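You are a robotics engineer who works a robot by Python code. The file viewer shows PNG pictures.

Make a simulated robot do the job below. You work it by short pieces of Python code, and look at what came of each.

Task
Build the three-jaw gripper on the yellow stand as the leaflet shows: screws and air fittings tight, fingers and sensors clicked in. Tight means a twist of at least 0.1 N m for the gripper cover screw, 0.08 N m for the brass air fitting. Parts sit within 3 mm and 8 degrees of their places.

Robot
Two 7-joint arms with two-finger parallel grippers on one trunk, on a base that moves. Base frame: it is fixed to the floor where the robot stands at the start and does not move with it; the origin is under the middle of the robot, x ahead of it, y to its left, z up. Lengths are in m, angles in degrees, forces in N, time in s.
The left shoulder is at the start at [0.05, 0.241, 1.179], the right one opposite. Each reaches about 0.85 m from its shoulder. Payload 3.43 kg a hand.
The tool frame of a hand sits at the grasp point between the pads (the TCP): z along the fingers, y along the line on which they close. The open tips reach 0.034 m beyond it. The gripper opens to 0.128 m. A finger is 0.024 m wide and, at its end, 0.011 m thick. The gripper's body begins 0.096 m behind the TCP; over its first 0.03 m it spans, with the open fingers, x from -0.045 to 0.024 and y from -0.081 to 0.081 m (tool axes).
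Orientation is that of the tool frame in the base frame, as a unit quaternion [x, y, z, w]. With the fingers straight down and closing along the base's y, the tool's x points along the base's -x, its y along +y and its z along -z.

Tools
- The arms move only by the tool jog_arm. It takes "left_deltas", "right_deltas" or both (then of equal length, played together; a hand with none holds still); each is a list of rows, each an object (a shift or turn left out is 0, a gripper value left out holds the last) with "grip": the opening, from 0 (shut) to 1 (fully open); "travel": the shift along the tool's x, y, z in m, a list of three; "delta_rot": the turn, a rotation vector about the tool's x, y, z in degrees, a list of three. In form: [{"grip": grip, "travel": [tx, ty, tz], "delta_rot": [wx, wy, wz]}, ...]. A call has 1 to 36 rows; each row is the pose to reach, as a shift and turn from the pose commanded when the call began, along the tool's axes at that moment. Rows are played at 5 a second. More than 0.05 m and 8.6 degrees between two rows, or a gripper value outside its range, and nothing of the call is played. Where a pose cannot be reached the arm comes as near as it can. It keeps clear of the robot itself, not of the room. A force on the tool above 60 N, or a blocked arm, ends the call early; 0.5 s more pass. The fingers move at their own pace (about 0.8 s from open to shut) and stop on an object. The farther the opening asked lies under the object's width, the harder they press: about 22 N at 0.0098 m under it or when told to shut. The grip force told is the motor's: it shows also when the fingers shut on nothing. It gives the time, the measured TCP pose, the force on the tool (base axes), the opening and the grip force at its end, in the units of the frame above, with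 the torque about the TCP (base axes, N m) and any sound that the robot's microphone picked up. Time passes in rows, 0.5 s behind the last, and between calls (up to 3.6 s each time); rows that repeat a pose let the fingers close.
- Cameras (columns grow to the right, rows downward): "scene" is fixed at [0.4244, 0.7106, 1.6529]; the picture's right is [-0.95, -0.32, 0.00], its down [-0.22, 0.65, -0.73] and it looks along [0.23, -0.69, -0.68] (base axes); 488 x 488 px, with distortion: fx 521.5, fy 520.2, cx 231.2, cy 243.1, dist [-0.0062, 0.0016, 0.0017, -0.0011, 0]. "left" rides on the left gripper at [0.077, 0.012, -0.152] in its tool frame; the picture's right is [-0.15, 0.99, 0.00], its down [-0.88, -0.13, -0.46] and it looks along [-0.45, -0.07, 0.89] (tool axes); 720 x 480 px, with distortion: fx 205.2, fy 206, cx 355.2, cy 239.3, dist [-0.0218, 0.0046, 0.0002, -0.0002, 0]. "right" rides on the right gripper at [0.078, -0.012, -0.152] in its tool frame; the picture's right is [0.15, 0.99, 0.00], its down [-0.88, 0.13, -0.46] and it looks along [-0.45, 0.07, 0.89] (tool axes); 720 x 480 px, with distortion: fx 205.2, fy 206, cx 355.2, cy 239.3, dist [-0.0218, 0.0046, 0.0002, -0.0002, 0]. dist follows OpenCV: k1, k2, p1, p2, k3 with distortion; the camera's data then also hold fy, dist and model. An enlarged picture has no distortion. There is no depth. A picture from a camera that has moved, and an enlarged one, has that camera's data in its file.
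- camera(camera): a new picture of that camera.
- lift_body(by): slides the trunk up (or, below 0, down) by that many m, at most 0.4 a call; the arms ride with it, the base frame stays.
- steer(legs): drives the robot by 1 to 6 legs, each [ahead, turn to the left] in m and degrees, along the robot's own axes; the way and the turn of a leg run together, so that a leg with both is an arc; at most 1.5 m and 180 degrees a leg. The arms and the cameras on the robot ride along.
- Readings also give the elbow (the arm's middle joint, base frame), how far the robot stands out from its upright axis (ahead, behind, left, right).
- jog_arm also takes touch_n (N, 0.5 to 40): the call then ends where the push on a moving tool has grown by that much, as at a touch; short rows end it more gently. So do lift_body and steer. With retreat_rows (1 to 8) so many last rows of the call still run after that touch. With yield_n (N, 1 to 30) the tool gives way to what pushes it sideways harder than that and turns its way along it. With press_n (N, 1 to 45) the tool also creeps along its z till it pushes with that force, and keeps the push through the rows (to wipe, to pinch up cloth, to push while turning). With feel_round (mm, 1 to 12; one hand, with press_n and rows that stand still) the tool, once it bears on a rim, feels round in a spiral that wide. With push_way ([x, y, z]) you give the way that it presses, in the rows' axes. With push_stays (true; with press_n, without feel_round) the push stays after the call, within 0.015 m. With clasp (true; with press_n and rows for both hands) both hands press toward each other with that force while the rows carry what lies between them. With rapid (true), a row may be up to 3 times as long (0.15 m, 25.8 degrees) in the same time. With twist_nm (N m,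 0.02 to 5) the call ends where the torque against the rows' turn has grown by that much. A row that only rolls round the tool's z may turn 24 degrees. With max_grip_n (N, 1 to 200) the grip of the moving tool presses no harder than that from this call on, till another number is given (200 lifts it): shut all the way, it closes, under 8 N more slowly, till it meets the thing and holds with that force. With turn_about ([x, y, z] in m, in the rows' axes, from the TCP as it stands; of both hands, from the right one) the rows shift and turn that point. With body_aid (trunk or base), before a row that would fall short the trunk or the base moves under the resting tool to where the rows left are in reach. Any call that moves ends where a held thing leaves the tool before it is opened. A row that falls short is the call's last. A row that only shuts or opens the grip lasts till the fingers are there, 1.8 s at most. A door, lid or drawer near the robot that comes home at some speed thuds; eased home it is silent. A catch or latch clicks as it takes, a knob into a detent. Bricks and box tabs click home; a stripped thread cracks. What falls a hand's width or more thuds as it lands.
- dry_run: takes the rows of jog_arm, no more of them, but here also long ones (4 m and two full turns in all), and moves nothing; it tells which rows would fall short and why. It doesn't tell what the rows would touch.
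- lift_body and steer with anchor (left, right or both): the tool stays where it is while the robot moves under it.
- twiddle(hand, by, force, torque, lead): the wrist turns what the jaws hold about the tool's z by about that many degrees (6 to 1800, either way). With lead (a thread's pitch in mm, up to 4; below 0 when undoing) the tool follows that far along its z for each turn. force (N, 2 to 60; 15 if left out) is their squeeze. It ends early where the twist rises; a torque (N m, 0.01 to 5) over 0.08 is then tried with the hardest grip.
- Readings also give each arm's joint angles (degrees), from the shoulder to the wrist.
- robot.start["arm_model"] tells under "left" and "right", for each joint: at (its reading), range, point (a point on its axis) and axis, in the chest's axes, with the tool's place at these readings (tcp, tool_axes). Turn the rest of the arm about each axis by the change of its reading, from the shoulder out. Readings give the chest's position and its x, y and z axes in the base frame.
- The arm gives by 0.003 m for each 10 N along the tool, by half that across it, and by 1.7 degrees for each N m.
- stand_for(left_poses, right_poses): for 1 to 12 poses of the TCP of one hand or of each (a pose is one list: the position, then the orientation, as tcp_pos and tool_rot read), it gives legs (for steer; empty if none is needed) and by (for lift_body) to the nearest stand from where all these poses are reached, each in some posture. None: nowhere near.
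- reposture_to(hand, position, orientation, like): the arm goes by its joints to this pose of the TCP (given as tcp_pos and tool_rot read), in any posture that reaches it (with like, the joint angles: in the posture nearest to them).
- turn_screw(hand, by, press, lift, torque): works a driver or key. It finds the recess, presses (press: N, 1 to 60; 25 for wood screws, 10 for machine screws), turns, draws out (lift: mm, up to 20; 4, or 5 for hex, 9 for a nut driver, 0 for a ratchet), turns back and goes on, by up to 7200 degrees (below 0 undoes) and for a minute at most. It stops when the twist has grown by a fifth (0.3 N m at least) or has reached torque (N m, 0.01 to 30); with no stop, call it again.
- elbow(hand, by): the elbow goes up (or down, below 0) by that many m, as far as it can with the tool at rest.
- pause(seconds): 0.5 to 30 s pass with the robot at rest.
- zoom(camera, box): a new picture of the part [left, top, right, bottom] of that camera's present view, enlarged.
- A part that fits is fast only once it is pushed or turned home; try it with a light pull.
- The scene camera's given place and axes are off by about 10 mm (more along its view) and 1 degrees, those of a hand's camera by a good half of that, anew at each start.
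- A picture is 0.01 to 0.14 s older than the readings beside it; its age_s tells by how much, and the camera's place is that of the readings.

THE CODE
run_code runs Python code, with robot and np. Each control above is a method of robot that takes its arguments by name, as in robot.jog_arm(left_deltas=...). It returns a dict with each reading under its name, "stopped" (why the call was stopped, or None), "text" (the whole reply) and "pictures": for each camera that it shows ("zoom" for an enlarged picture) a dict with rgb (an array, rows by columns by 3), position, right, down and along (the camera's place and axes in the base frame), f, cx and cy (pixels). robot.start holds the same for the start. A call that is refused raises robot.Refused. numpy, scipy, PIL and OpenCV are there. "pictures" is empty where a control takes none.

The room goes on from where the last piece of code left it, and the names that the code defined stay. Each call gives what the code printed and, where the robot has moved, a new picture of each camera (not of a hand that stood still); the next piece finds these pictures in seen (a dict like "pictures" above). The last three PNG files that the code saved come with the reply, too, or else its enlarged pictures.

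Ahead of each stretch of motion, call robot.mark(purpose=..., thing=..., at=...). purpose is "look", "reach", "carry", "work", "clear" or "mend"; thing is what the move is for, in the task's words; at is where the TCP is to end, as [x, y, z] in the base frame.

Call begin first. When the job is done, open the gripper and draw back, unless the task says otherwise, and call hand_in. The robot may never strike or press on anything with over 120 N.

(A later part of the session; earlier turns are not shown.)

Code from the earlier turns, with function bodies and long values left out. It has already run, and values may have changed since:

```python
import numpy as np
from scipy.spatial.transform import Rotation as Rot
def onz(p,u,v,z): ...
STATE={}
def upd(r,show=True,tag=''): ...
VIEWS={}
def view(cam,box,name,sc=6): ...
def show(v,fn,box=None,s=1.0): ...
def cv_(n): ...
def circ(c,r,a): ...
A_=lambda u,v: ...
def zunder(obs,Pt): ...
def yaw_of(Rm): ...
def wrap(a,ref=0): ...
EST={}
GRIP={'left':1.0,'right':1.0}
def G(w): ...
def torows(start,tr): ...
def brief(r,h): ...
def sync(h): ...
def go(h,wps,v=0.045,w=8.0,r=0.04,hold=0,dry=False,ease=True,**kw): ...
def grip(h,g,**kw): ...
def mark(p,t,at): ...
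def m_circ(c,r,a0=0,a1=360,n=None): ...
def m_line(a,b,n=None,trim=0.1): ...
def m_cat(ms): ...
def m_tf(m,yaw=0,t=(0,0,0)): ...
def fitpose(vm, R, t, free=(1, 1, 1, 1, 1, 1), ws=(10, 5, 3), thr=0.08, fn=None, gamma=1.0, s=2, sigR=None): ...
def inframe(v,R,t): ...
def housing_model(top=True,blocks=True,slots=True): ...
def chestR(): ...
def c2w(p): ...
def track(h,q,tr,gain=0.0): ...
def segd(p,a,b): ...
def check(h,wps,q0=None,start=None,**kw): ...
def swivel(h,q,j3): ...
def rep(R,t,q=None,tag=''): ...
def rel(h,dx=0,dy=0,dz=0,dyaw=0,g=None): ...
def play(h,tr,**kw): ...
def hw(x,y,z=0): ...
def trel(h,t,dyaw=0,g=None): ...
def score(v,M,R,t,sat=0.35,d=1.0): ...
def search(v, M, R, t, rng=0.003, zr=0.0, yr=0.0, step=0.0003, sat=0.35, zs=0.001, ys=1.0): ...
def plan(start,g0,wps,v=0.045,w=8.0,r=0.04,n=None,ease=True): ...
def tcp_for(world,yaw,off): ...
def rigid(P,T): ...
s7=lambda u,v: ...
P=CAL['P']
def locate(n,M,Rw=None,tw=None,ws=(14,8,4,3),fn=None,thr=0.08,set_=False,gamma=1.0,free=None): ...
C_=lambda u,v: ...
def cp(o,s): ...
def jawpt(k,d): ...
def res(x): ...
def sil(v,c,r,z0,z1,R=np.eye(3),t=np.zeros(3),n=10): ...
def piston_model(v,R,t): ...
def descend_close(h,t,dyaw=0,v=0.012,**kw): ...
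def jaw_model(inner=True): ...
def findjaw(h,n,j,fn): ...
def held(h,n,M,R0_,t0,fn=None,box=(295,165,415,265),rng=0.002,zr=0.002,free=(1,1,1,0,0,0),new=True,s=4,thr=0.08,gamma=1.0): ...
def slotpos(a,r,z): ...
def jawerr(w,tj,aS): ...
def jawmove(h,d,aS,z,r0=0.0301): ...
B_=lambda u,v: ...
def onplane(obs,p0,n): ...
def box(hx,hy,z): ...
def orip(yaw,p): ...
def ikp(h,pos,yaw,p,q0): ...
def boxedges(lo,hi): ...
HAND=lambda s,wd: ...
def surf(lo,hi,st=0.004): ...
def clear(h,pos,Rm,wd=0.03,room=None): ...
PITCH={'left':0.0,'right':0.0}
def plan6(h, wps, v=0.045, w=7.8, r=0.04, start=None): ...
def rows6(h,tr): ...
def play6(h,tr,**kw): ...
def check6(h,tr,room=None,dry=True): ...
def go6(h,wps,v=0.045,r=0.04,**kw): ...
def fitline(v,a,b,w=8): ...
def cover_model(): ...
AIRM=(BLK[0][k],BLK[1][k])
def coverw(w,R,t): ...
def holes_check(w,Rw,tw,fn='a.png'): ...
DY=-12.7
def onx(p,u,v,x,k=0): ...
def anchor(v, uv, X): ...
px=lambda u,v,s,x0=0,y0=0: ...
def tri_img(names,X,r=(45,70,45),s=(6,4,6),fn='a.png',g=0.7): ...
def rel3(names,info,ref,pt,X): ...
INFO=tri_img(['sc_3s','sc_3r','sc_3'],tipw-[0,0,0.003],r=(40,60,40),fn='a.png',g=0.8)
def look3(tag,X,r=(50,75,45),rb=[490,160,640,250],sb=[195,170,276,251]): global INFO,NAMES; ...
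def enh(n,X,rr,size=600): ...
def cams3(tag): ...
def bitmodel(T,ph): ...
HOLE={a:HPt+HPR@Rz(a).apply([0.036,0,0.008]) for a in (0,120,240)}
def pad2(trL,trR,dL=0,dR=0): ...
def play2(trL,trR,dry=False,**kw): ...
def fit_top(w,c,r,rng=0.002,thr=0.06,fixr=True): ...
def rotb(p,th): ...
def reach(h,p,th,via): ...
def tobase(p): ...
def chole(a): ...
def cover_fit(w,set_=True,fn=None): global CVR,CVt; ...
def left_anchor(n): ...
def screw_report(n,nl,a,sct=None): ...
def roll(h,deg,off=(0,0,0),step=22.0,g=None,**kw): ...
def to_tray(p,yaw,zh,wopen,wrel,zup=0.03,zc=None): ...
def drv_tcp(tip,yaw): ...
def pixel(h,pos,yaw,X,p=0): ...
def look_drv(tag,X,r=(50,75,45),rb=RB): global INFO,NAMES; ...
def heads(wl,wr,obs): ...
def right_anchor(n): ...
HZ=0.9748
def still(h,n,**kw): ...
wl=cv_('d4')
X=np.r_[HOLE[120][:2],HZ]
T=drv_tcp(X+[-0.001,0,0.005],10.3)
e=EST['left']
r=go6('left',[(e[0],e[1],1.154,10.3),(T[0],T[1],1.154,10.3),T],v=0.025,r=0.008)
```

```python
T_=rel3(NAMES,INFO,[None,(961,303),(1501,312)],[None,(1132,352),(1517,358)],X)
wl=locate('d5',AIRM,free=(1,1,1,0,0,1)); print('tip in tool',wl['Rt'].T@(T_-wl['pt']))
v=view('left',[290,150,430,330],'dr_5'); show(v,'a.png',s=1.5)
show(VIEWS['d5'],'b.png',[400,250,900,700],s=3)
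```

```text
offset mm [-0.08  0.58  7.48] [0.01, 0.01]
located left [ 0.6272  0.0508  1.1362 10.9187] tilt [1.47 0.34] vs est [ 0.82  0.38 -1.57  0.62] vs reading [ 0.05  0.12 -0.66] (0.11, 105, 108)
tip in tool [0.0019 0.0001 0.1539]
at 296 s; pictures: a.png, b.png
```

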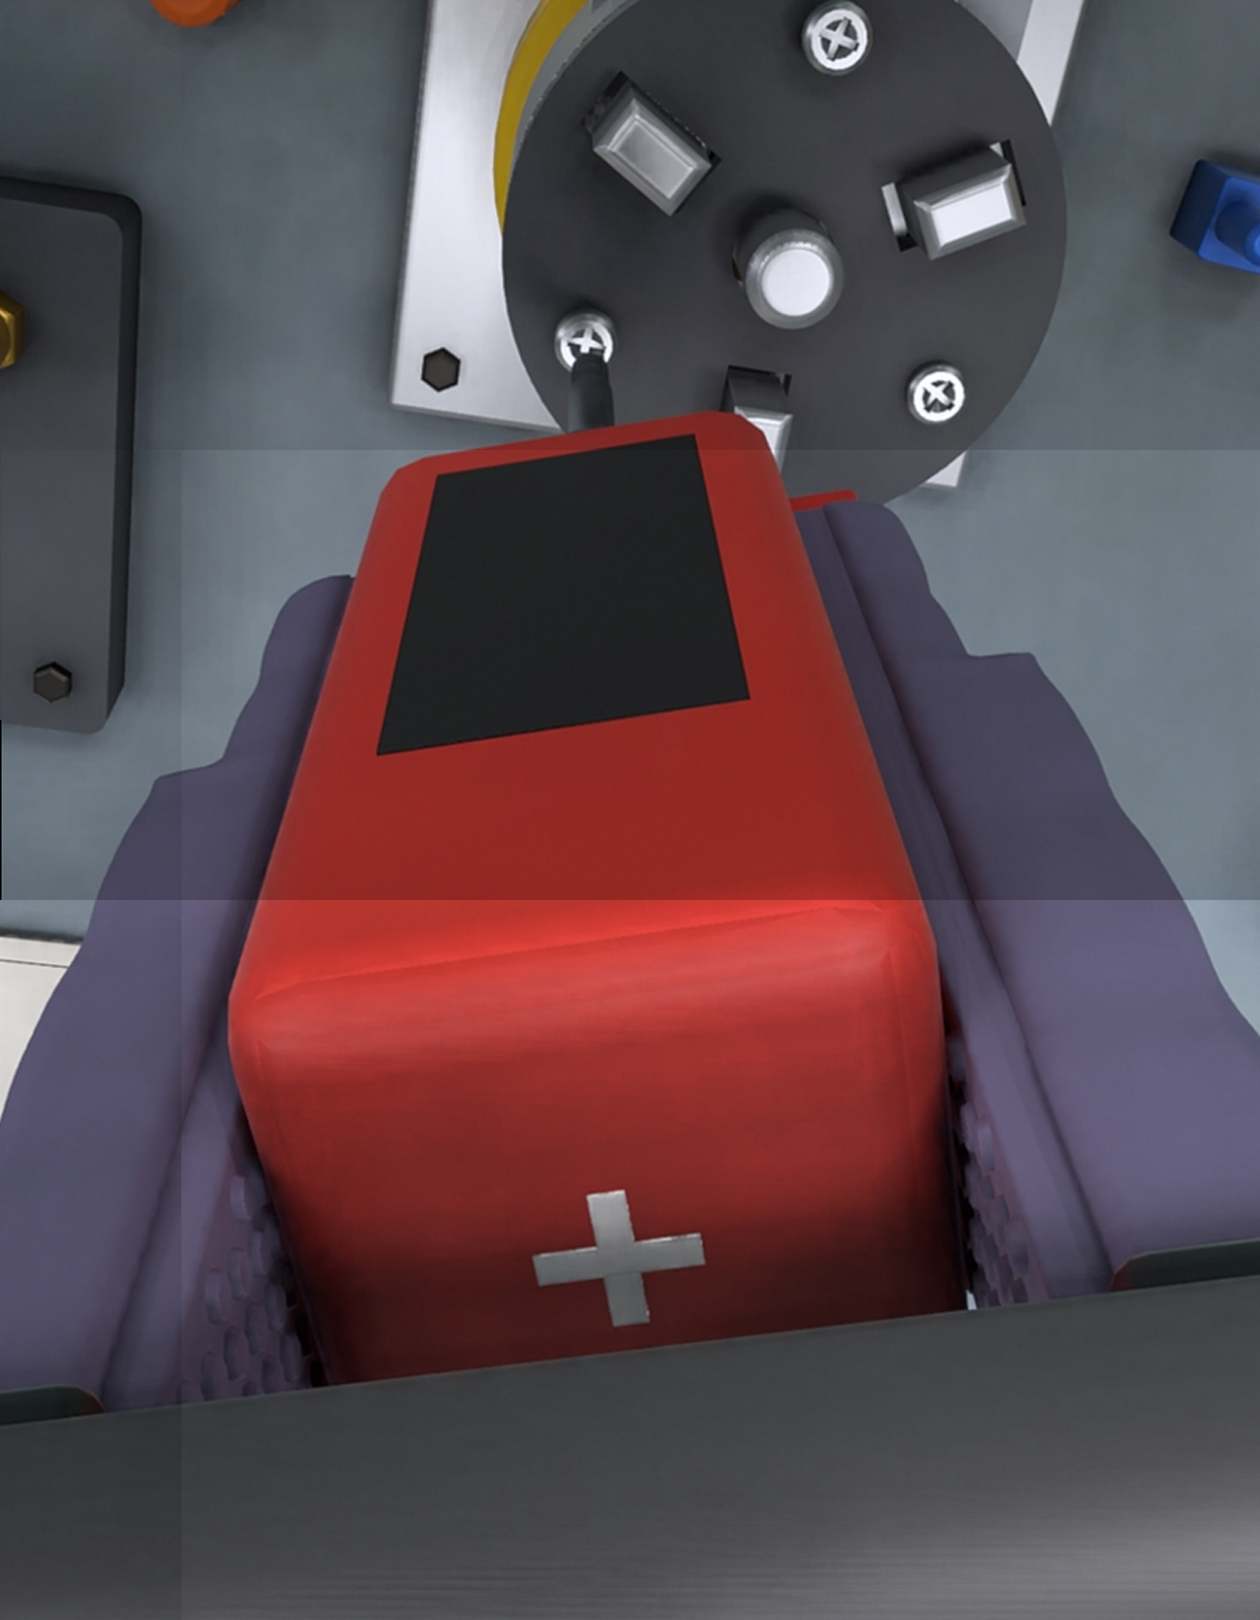

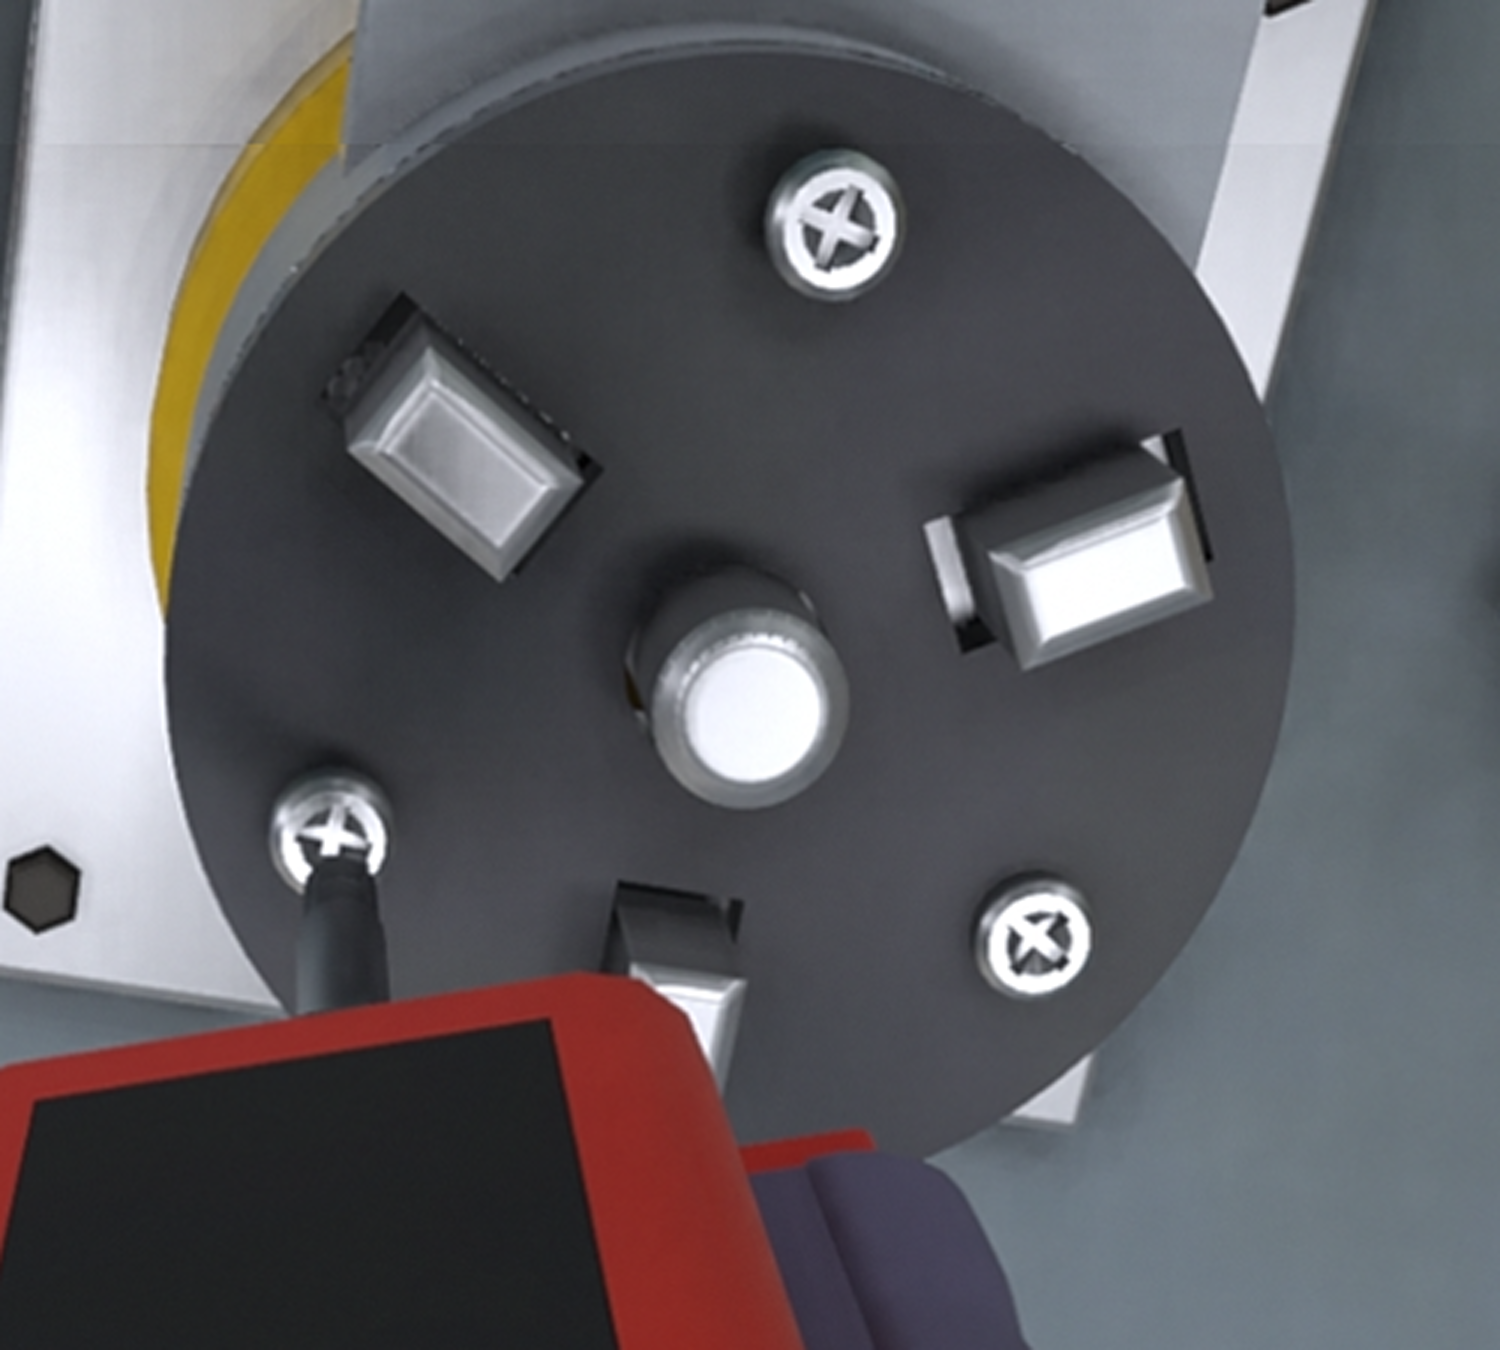

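```python
BIT=np.array([0.0019,0.0001,0.1542])
EST['left'][:3]=wl['pt']
r=go6('left',[rel('left',0.0001,-0.0005,-0.0075)],v=0.004)
look_drv('d6',X,r=(60,120,50))
```

```text
t 297.3 | stopped: None
  left tcp [0.6266, 0.0502, 1.129] yaw 10.10 tilt [1.58 0.37] est [ 0.6273  0.0503  1.1287 10.3   ] F [0.6, -0.9, -3.0] T [-0.02, 0.02, -0.01] w 0.0423 gf 21.8 q [124.3, 28.0, -93.1, 107.1, -58.9, 93.7, -89.0]
  >> left joints allow a turn about the tool's z of: [90.0, -300.0]
tip kin [ 0.1 -0.4 -0.2] axis lean [0.57 0.23]
at 297 s; pictures: scene, left, a.png
```

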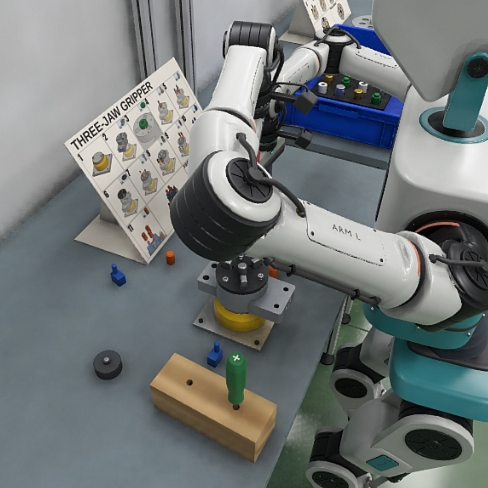

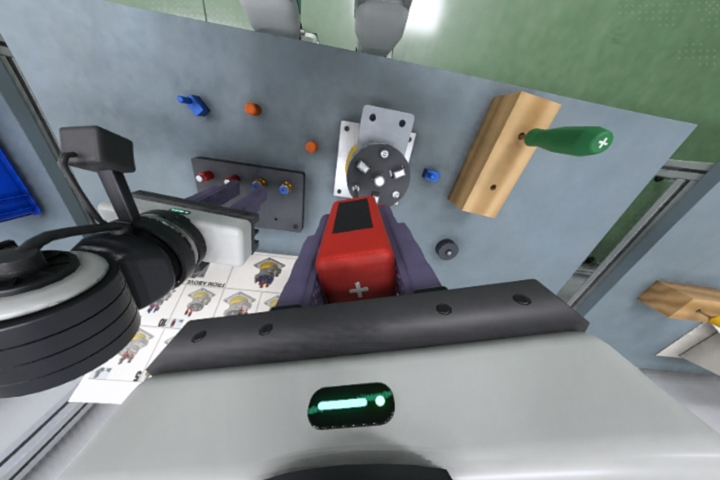

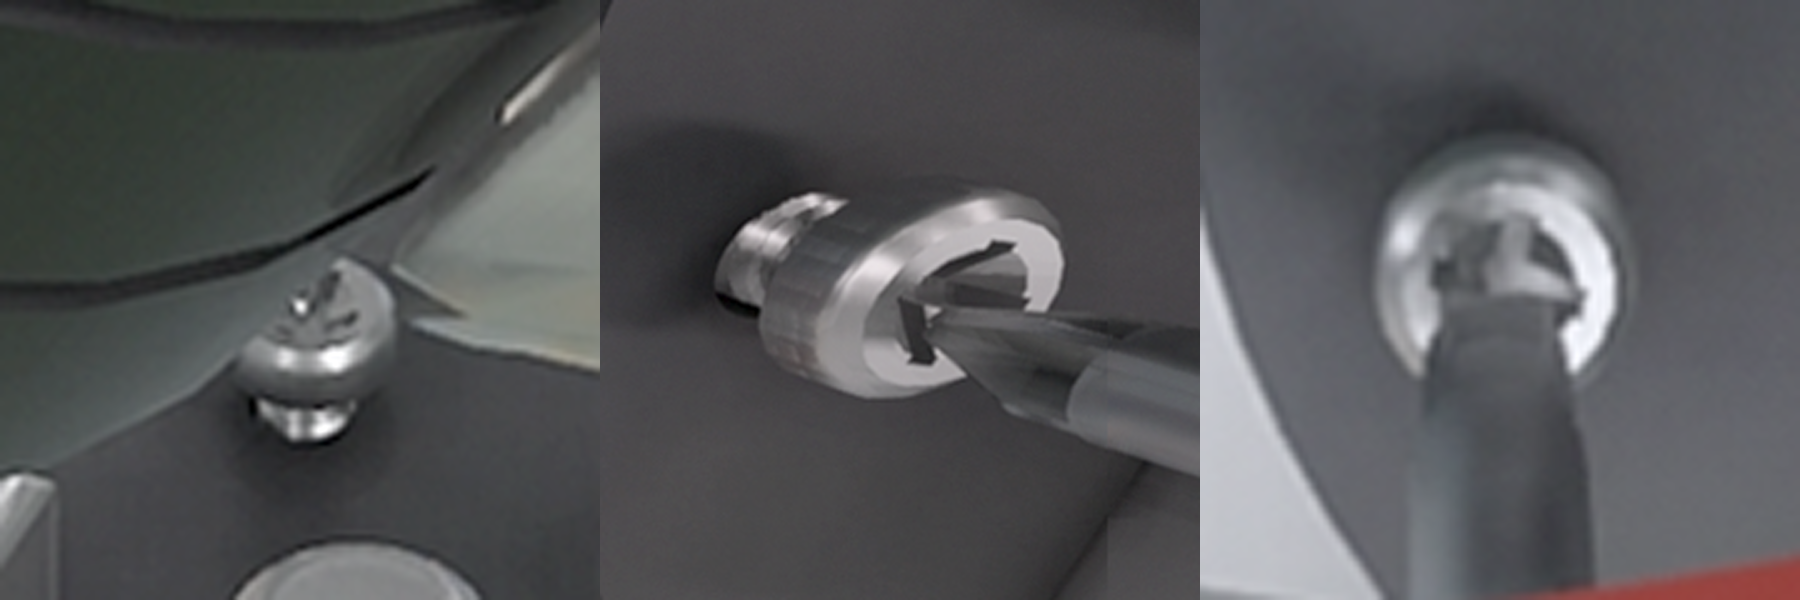

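```python
def drive(dx=0.0,dy=0.0,n=34,tw=0.3,press=13):
    h='left'; Rs=orip(EST[h][3],PITCH[h]); t=Rs.inv().apply([dx,dy,0])
    rows=[dict(travel=[float(t[0]),float(t[1]),0.],delta_rot=[0.,0.,0.15*(k+1)],grip=0.0) for k in range(n)]
    r=robot.jog_arm(left_deltas=rows,press_n=press,twist_nm=tw); upd(r,False)
    EST[h][:2]+=[dx,dy]; EST[h][2]=r['left_tcp_pos'][2]-0.003
    r1=r
    if r['stopped']:
        r=robot.jog_arm(left_deltas=[dict(travel=[0.,0.,-0.006],grip=0.0),dict(travel=[0.,0.,-0.012],grip=0.0)]); upd(r,False); EST[h][2]=r['left_tcp_pos'][2]
        EST[h][3]=yaw_of(Rot.from_quat(r['left_tool_rot']).as_matrix())
    brief(r1,h)
    if r is not r1: brief(r,h)
    return r1
mark('work','gripper cover screw',(0.6266,0.0502,1.121))
r=drive(-0.0006,0.0)
look_drv('d7',X,r=(60,120,50))
```

```text
t 302.8 | stopped: stopped in row 25 (left hand): the torque grew by the amount asked; the commanded pose is now the measured one
  left tcp [0.6268, 0.0504, 1.122] yaw 7.45 tilt [1.48 0.21] est [0.6267 0.0503 1.1344 7.4543] F [-0.2, 0.2, -2.8] T [-0.03, -0.01, -0.01] w 0.0421 gf 21.6 q [123.0, 28.5, -92.6, 108.4, -60.0, 93.3, -90.8]
  >> left joints allow a turn about the tool's z of: [90.0, -300.0]
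  >> stopped in row 25 (left hand): the torque grew by the amount asked; the commanded pose is now the measured one
t 303.7 | stopped: None
  left tcp [0.6275, 0.0502, 1.1344] yaw 7.45 tilt [1.6 0.1] est [0.6267 0.0503 1.1344 7.4543] F [-0.1, -0.2, -3.4] T [0.0, -0.03, 0.01] w 0.0421 gf 22.0 q [123.8, 28.3, -91.6, 106.9, -59.0, 94.9, -91.4]
  >> left joints allow a turn about the tool's z of: [90.0, -300.0]
tip kin [ 0.4 -0.4  5.2] axis lean [0.7 0.1]
at 304 s; pictures: scene, left, a.png
```

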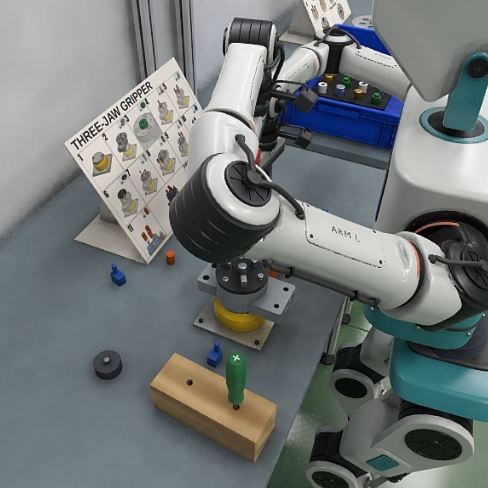

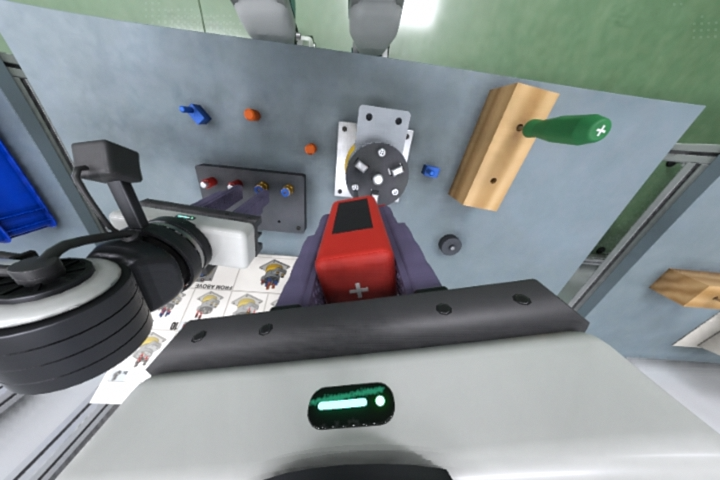

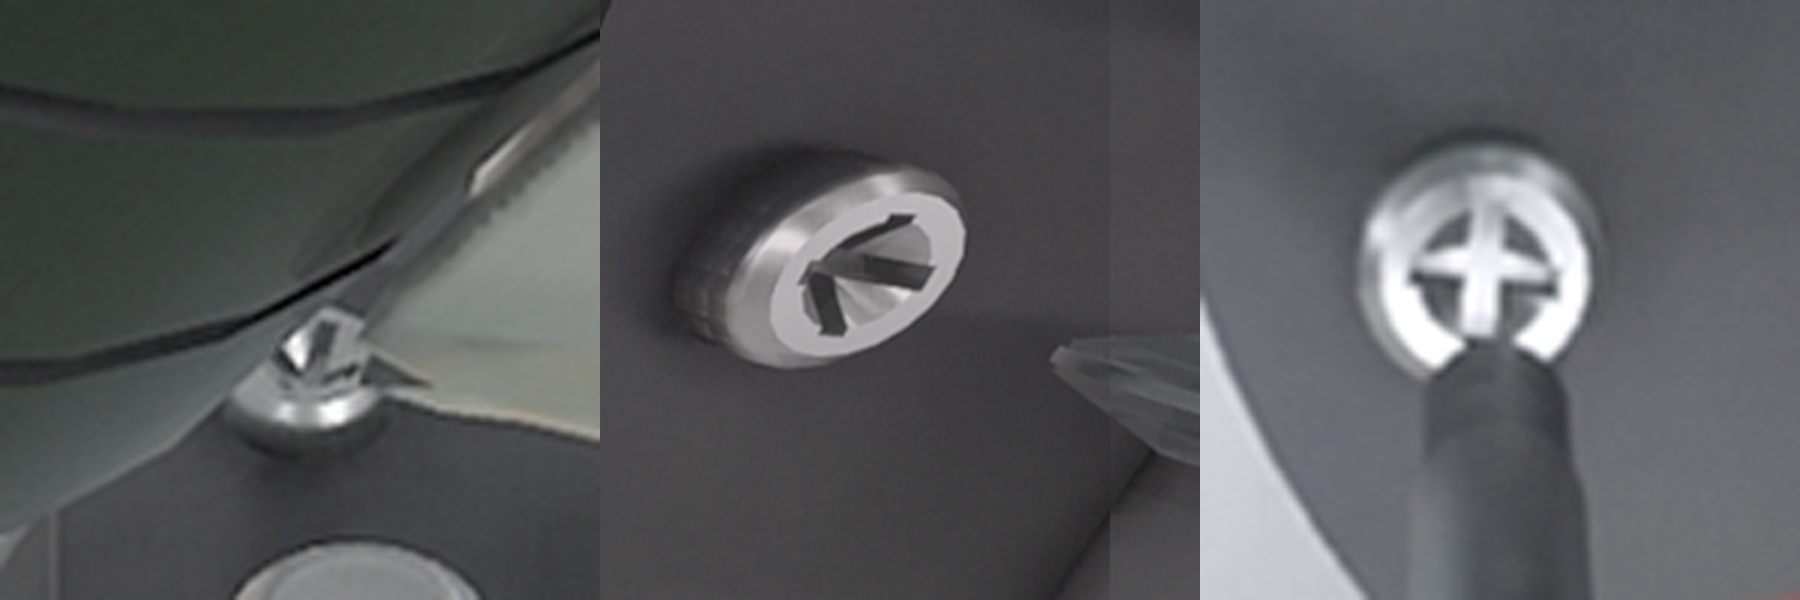

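```python
wl=locate('d7',AIRM,free=(1,1,1,0,0,1)); EST['left'][:3]=wl['pt']; yw=EST['left'][3]
X=np.r_[HOLE[0][:2],HZ]; T=drv_tcp(X+[-0.001,0,0.004],yw)
mark('reach','gripper cover screw',T)
e=EST['left']
r=go6('left',[(e[0],e[1],1.149,yw),(T[0],T[1],1.149,yw),T],v=0.025,r=0.006)
look_drv('d8',X,r=(60,190,50))
```

```text
located left [0.6275 0.0513 1.1332 8.3607] tilt [1.68 0.13] vs est [ 0.87  0.97 -1.19  0.91] vs reading [ 0.43  0.9  -0.97] (0.23, 102, 108)
t 305.7 | stopped: None
  left tcp [0.5772, 0.0876, 1.1328] yaw 7.45 tilt [1.59 0.22] est [0.5774 0.0884 1.133  7.4543] F [-0.4, -0.7, -3.9] T [-0.01, -0.01, -0.05] w 0.0421 gf 22.2 q [126.4, 36.9, -89.3, 119.4, -55.1, 95.0, -86.6]
  >> left joints allow a turn about the tool's z of: [90.0, -290.0]
tip kin [ 0.2 -0.6  4.6] axis lean [0.75 0.14]
at 306 s; pictures: scene, left, a.png
```

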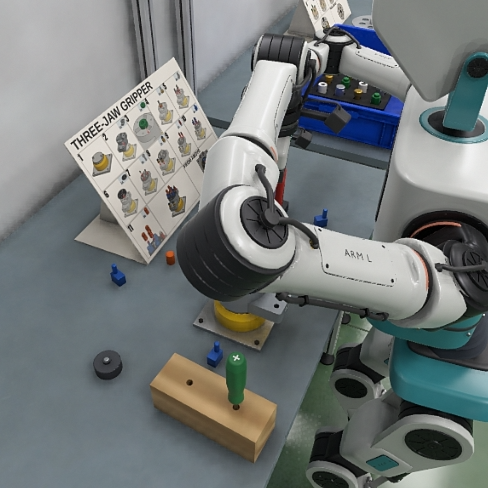

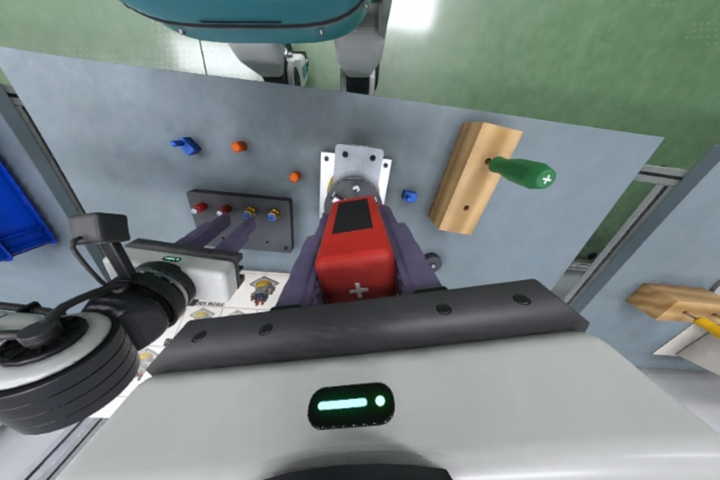

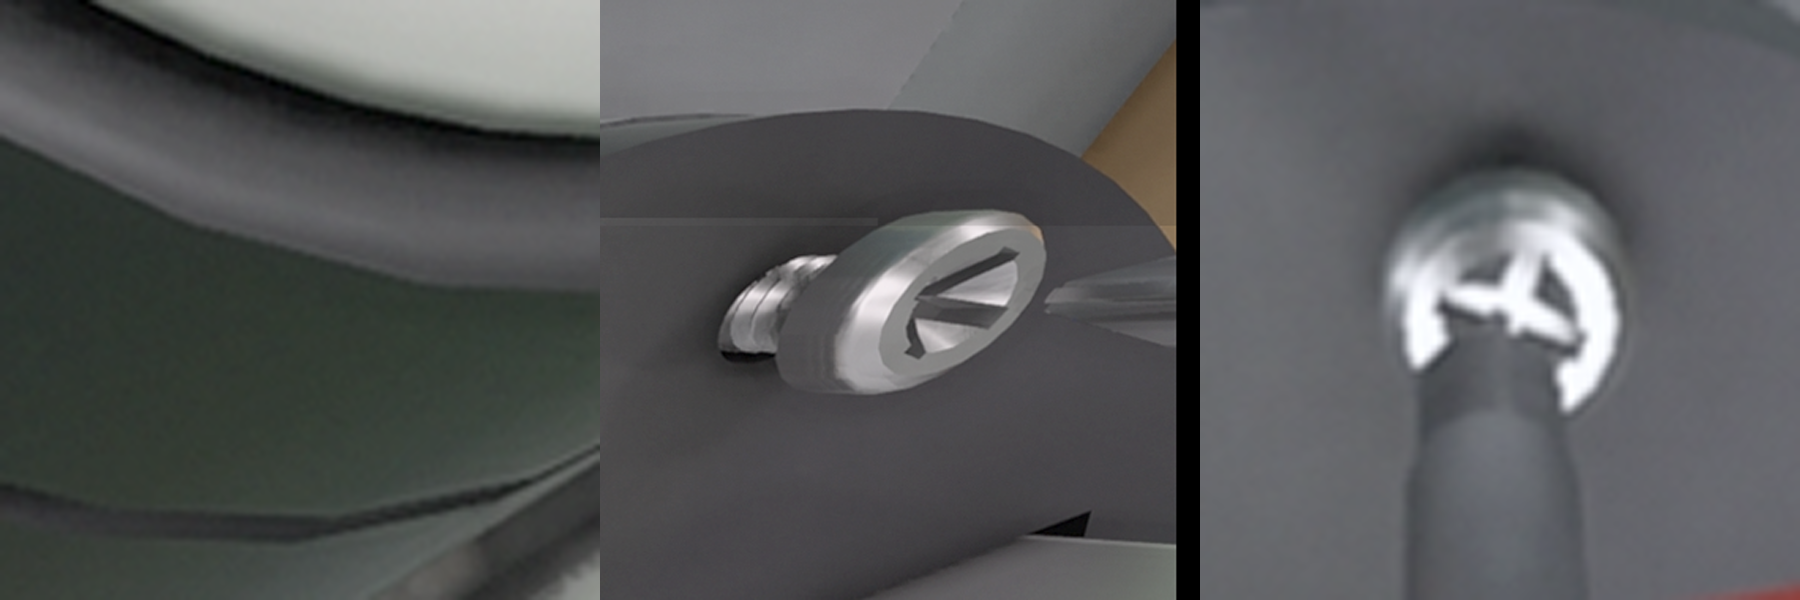

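```python
T_=rel3(NAMES,INFO,[None,(961,304),(1513,311)],[None,(1052,298),(1488,342)],X)
d=X-T_
r=go6('left',[rel('left',d[0],d[1],d[2]+0.0003)],v=0.003)
mark('work','gripper cover screw',(0.5773,0.0886,1.121))
r=drive(0,0)
look_drv('d9',X,r=(60,190,50))
```

```text
offset mm [-0.21 -1.12  4.8 ] [0.18, 0.18]
t 306.5 | stopped: None
  left tcp [0.578, 0.0899, 1.1278] yaw 7.45 tilt [1.59 0.22] est [0.5776 0.0895 1.1285 7.4543] F [-0.5, 1.0, -3.3] T [-0.01, 0.0, -0.02] w 0.0421 gf 22.7 q [125.8, 37.1, -89.5, 120.0, -55.8, 94.5, -86.5]
  >> left joints allow a turn about the tool's z of: [90.0, -290.0]
t 311.9 | stopped: stopped in row 25 (left hand): the torque grew by the amount asked; the commanded pose is now the measured one
  left tcp [0.5788, 0.0863, 1.1209] yaw 4.92 tilt [1.57 0.87] est [0.5776 0.0895 1.1335 4.9211] F [-0.2, 0.4, -3.2] T [-0.02, -0.05, 0.04] w 0.0421 gf 22.3 q [124.5, 36.4, -89.4, 120.4, -56.9, 94.6, -88.2]
  >> left joints allow a turn about the tool's z of: [90.0, -290.0]
  >> stopped in row 25 (left hand): the torque grew by the amount asked; the commanded pose is now the measured one
t 312.8 | stopped: None
  left tcp [0.5783, 0.0875, 1.1335] yaw 4.92 tilt [1.46 0.75] est [0.5776 0.0895 1.1335 4.9211] F [-0.2, 0.0, -3.9] T [0.0, -0.03, 0.0] w 0.0421 gf 22.2 q [125.3, 36.1, -88.3, 118.9, -55.6, 96.1, -88.7]
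  >> left joints allow a turn about the tool's z of: [90.0, -290.0]
tip kin [0.6 0.3 4.1] axis lean [0.6  0.84]
at 313 s; pictures: scene, a.png
```

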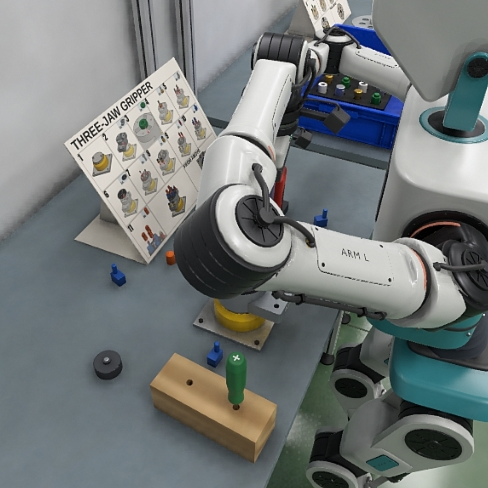

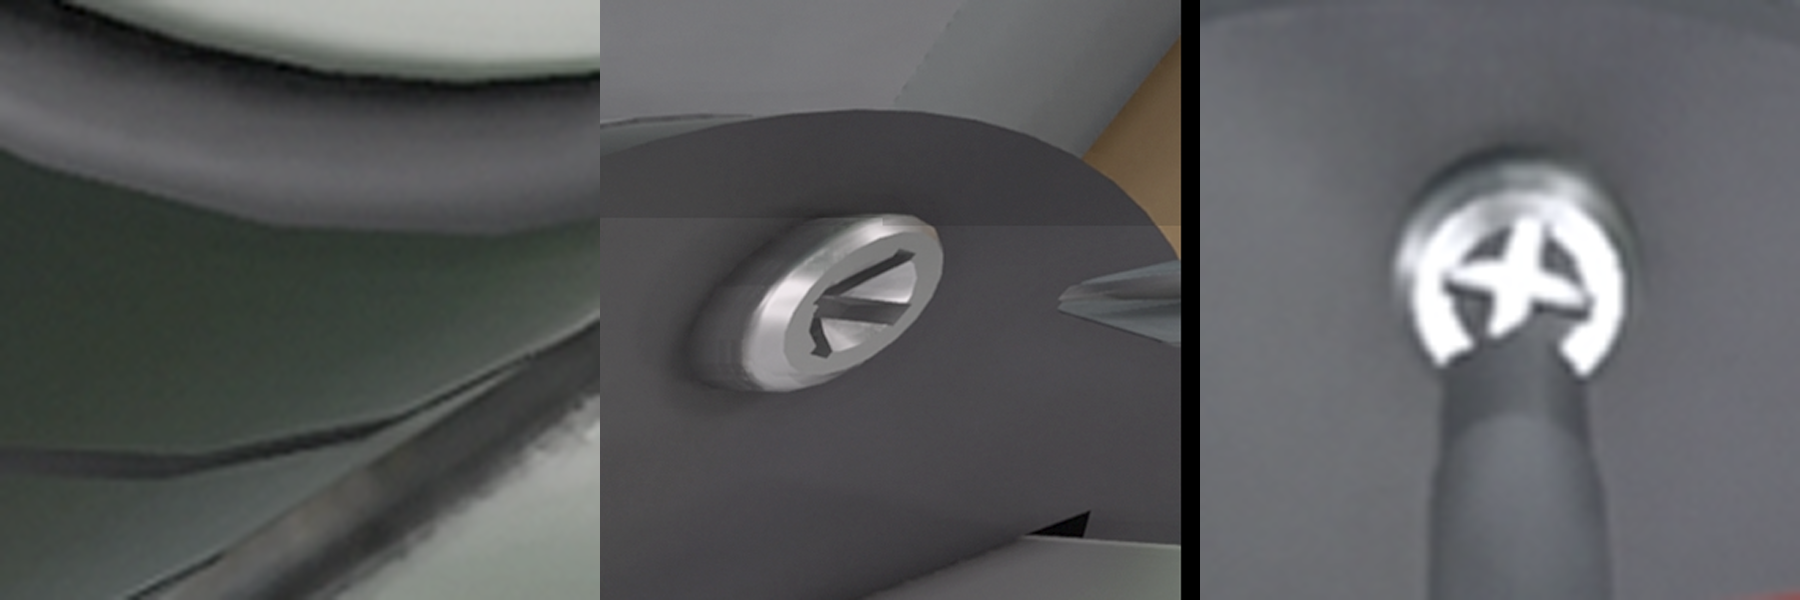

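```python
ws=cv_('sc_1s'); ws['cx']+=-0.1; ws['cy']+=-1.0
f1=P['fit1']; cam=ws['position']; dv=(cam-f1)[:2]; dv/=np.linalg.norm(dv)
for nm,u,rr in (('hex bottom vertex',(952,1410),0.0104),('hex top vertex',(952,1357),0.0104),('round top front',(948,1256),0.0088),('blue bottom front',(948,1240),0.0076)):
    print(nm,zunder((ws,)+px(*u,3),np.r_[f1[:2]+dv*rr,0]).round(4))
print('body r',np.linalg.norm(onz(ws,*px(874,1240,3),0.89)-onz(ws,*px(1020,1240,3),0.89))/2)
s1_=P['sen1']; dv=(cam-s1_)[:2]; dv/=np.linalg.norm(dv)
print('sensor r',np.linalg.norm(onz(ws,*px(1205,800,3),0.885)-onz(ws,*px(1339,800,3),0.885))/2)
for nm,u,rr in (('red bottom',(1268,906),0.008),('red top',(1272,773),0.008)):
    print(nm,zunder((ws,)+px(*u,3),np.r_[s1_[:2]+dv*rr,0]).round(4))
v=view('right',[240,170,430,250],'f2_a'); show(v,'a.png',s=1.6)
w=cv_('f2_a'); print(w['pt'])
for k in ('fit1','fit2'):
    x,q,n=fit_top(w,P[k],0.0075,fixr=False); print(k,x.round(5),((x[:3]-P[k])*1000).round(2),q,n,'tool',(w['Rt'].T@(x[:3]-w['pt'])).round(4))
```

```text
hex bottom vertex [ 0.6503 -0.0722  0.8711]
hex top vertex [ 0.6505 -0.0721  0.8799]
round top front [ 0.6517 -0.0734  0.8948]
blue bottom front [ 0.6521 -0.0746  0.8962]
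body r 0.008670148867922898
sensor r 0.008431966346113432
red bottom [ 0.6392 -0.1729  0.8708]
red top [ 0.6397 -0.1728  0.8928]
[ 0.6473 -0.1293  0.9602]
fit1 [ 0.6546 -0.0807  0.8986  0.0076] [0.13 1.11 0.  ] 0.22 [63] tool [0.003  0.0494 0.0613]
fit2 [ 0.6481 -0.1304  0.8986  0.0076] [0.44 0.83 0.  ] 0.41 [69] tool [-0.0008 -0.0006  0.0616]
at 313 s; pictures: a.png
```

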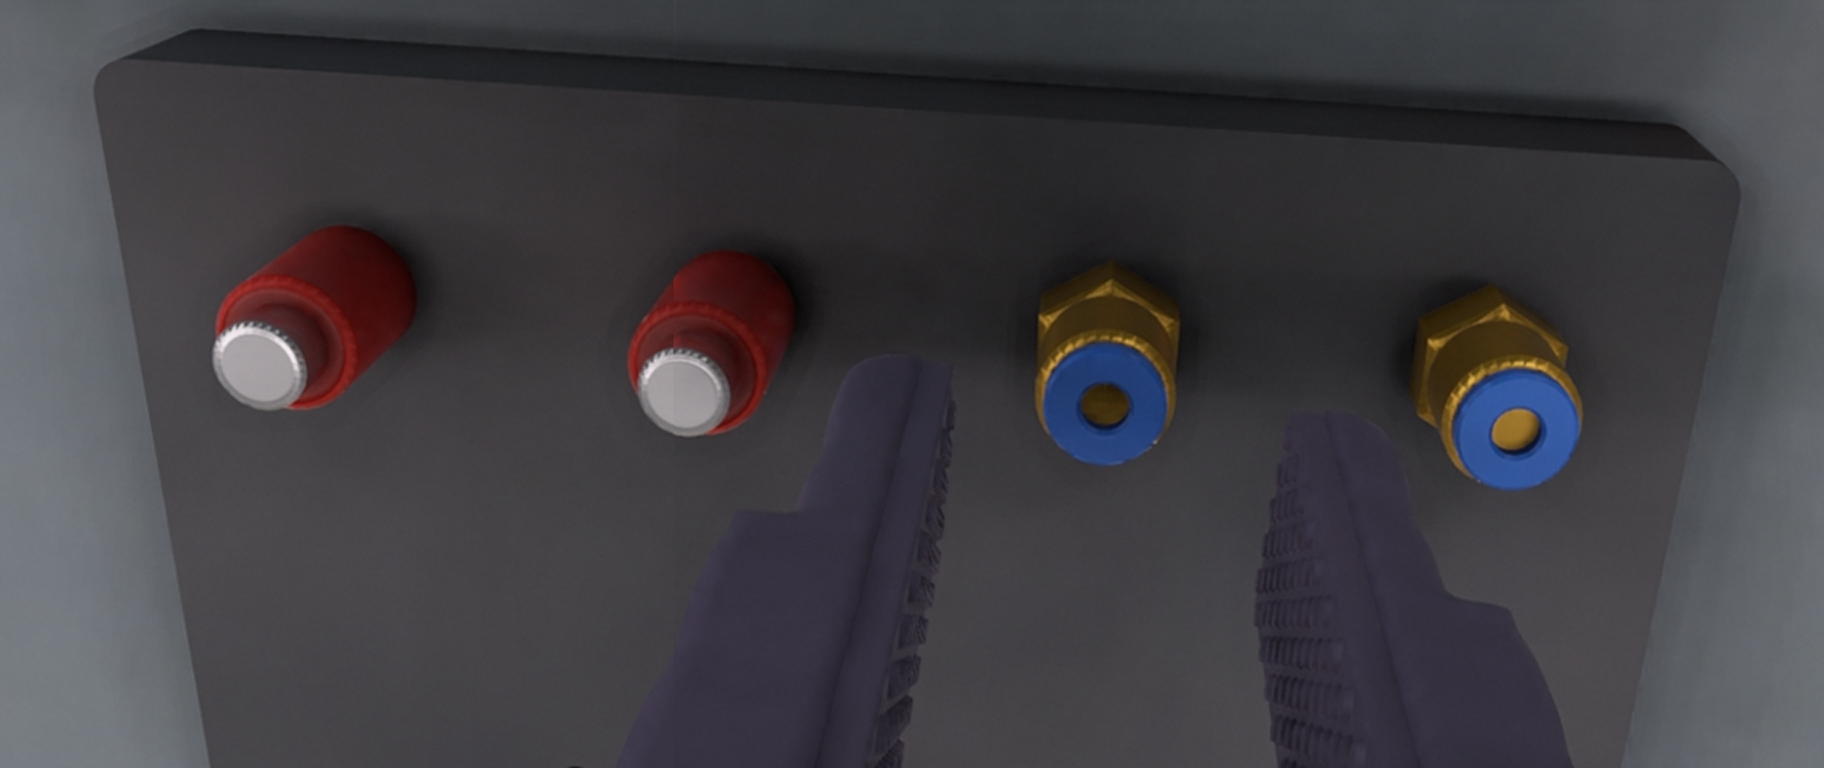

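```python
RS={'left':None,'right':None}
def rows6(h,tr):
    Rs=orip(EST[h][3],PITCH[h]) if RS[h] is None else RS[h]
    return [dict(travel=[float(x) for x in Rs.inv().apply(p[:3]-EST[h][:3])],delta_rot=[float(x) for x in np.degrees((Rs.inv()*orip(p[3],p[5])).as_rotvec())],grip=float(np.clip(p[4],0,1))) for p in tr]
def true_rot(h,n):
    Ra=Rot.from_matrix(cv_(n)['Rt']); Rb=Rot.from_quat(STATE[h+'_tool_rot']); R=Rot.concatenate([Ra,Rb]).mean()
    RS[h]=R; EST[h][3]=wrap(yaw_of(R.as_matrix()),EST[h][3]); print(h,'start rot: yaw',EST[h][3].round(2),'tilt',np.degrees(R.as_matrix()[:2,2]).round(2))
true_rot('left','d9'); EST['left'][:3]=cv_('d9')['pt']
EST['right'][:3]=w['pt']
HOLED=np.array([0.6346,0.2963,0.9186])
tipT=HOLED+[0,0,0.010]; T=tuple(tipT-orip(DY,-0.8).apply(BIT))+(DY,); print(T)
e=EST['left']
trL=plan6('left',[(e[0],e[1],1.152,e[3],0,-1.2),(0.615,0.2,1.15,-6,0,-1.0),(T[0],T[1],1.11,DY,0,-0.8),T+(0,-0.8)],r=[0.006,0.04,0.015],v=0.04)
trR=plan6('right',[trel('right',(-0.0008,-0.0006,0.015))+(G(0.032),0),trel('right',(-0.0008,-0.0006,0.0435))+(G(0.03),0)],v=0.008,r=0.004)
a,b=pad2(trL,trR,0,4); play2(a,b,dry=True)
mark('carry','electric driver',(T[0],T[1],1.008))
r=play2(a,b); RS['left']=None
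v=view('left',[295,140,415,220],'r1'); show(v,'a.png',s=2)
v=view('scene',[150,320,231,401],'r1s'); show(v,'b.png',s=2)
v=view('right',[300,175,420,255],'f2_b'); show(v,'c.png',s=2)
```

```text
left start rot: yaw 4.9 tilt [1.52 0.78]
(np.float64(0.6343310554805791), np.float64(0.29625810136250175), np.float64(1.082811497344879), -12.7)
12 rows every row is in reach
t 316.0 | stopped: None
  left tcp [0.6339, 0.2996, 1.0814] yaw -12.86 tilt [ 0.87 -0.44] est [  0.6343   0.2963   1.0828 -12.7   ] F [-0.1, 0.2, -3.6] T [0.0, -0.01, 0.01] w 0.0421 gf 21.7 q [113.3, 71.9, -88.4, 117.4, -72.5, 106.6, -143.1]
  right tcp [0.6478, -0.1323, 0.9157] yaw -11.82 tilt [-0.15 -0.33] est [  0.648   -0.13     0.9167 -12.    ] F [0.0, 0.9, -0.8] T [-0.01, -0.01, 0.0] w 0.0305 gf 0.1 q [85.1, 32.7, -89.1, 113.5, -94.4, 90.5, -89.1]
  >> left joints allow a turn about the tool's z of: [30.0, -320.0]
  >> right joints allow a turn about the tool's z of: [260.0, -80.0]
at 316 s; pictures: scene, right, left, a.png, b.png, c.png
```

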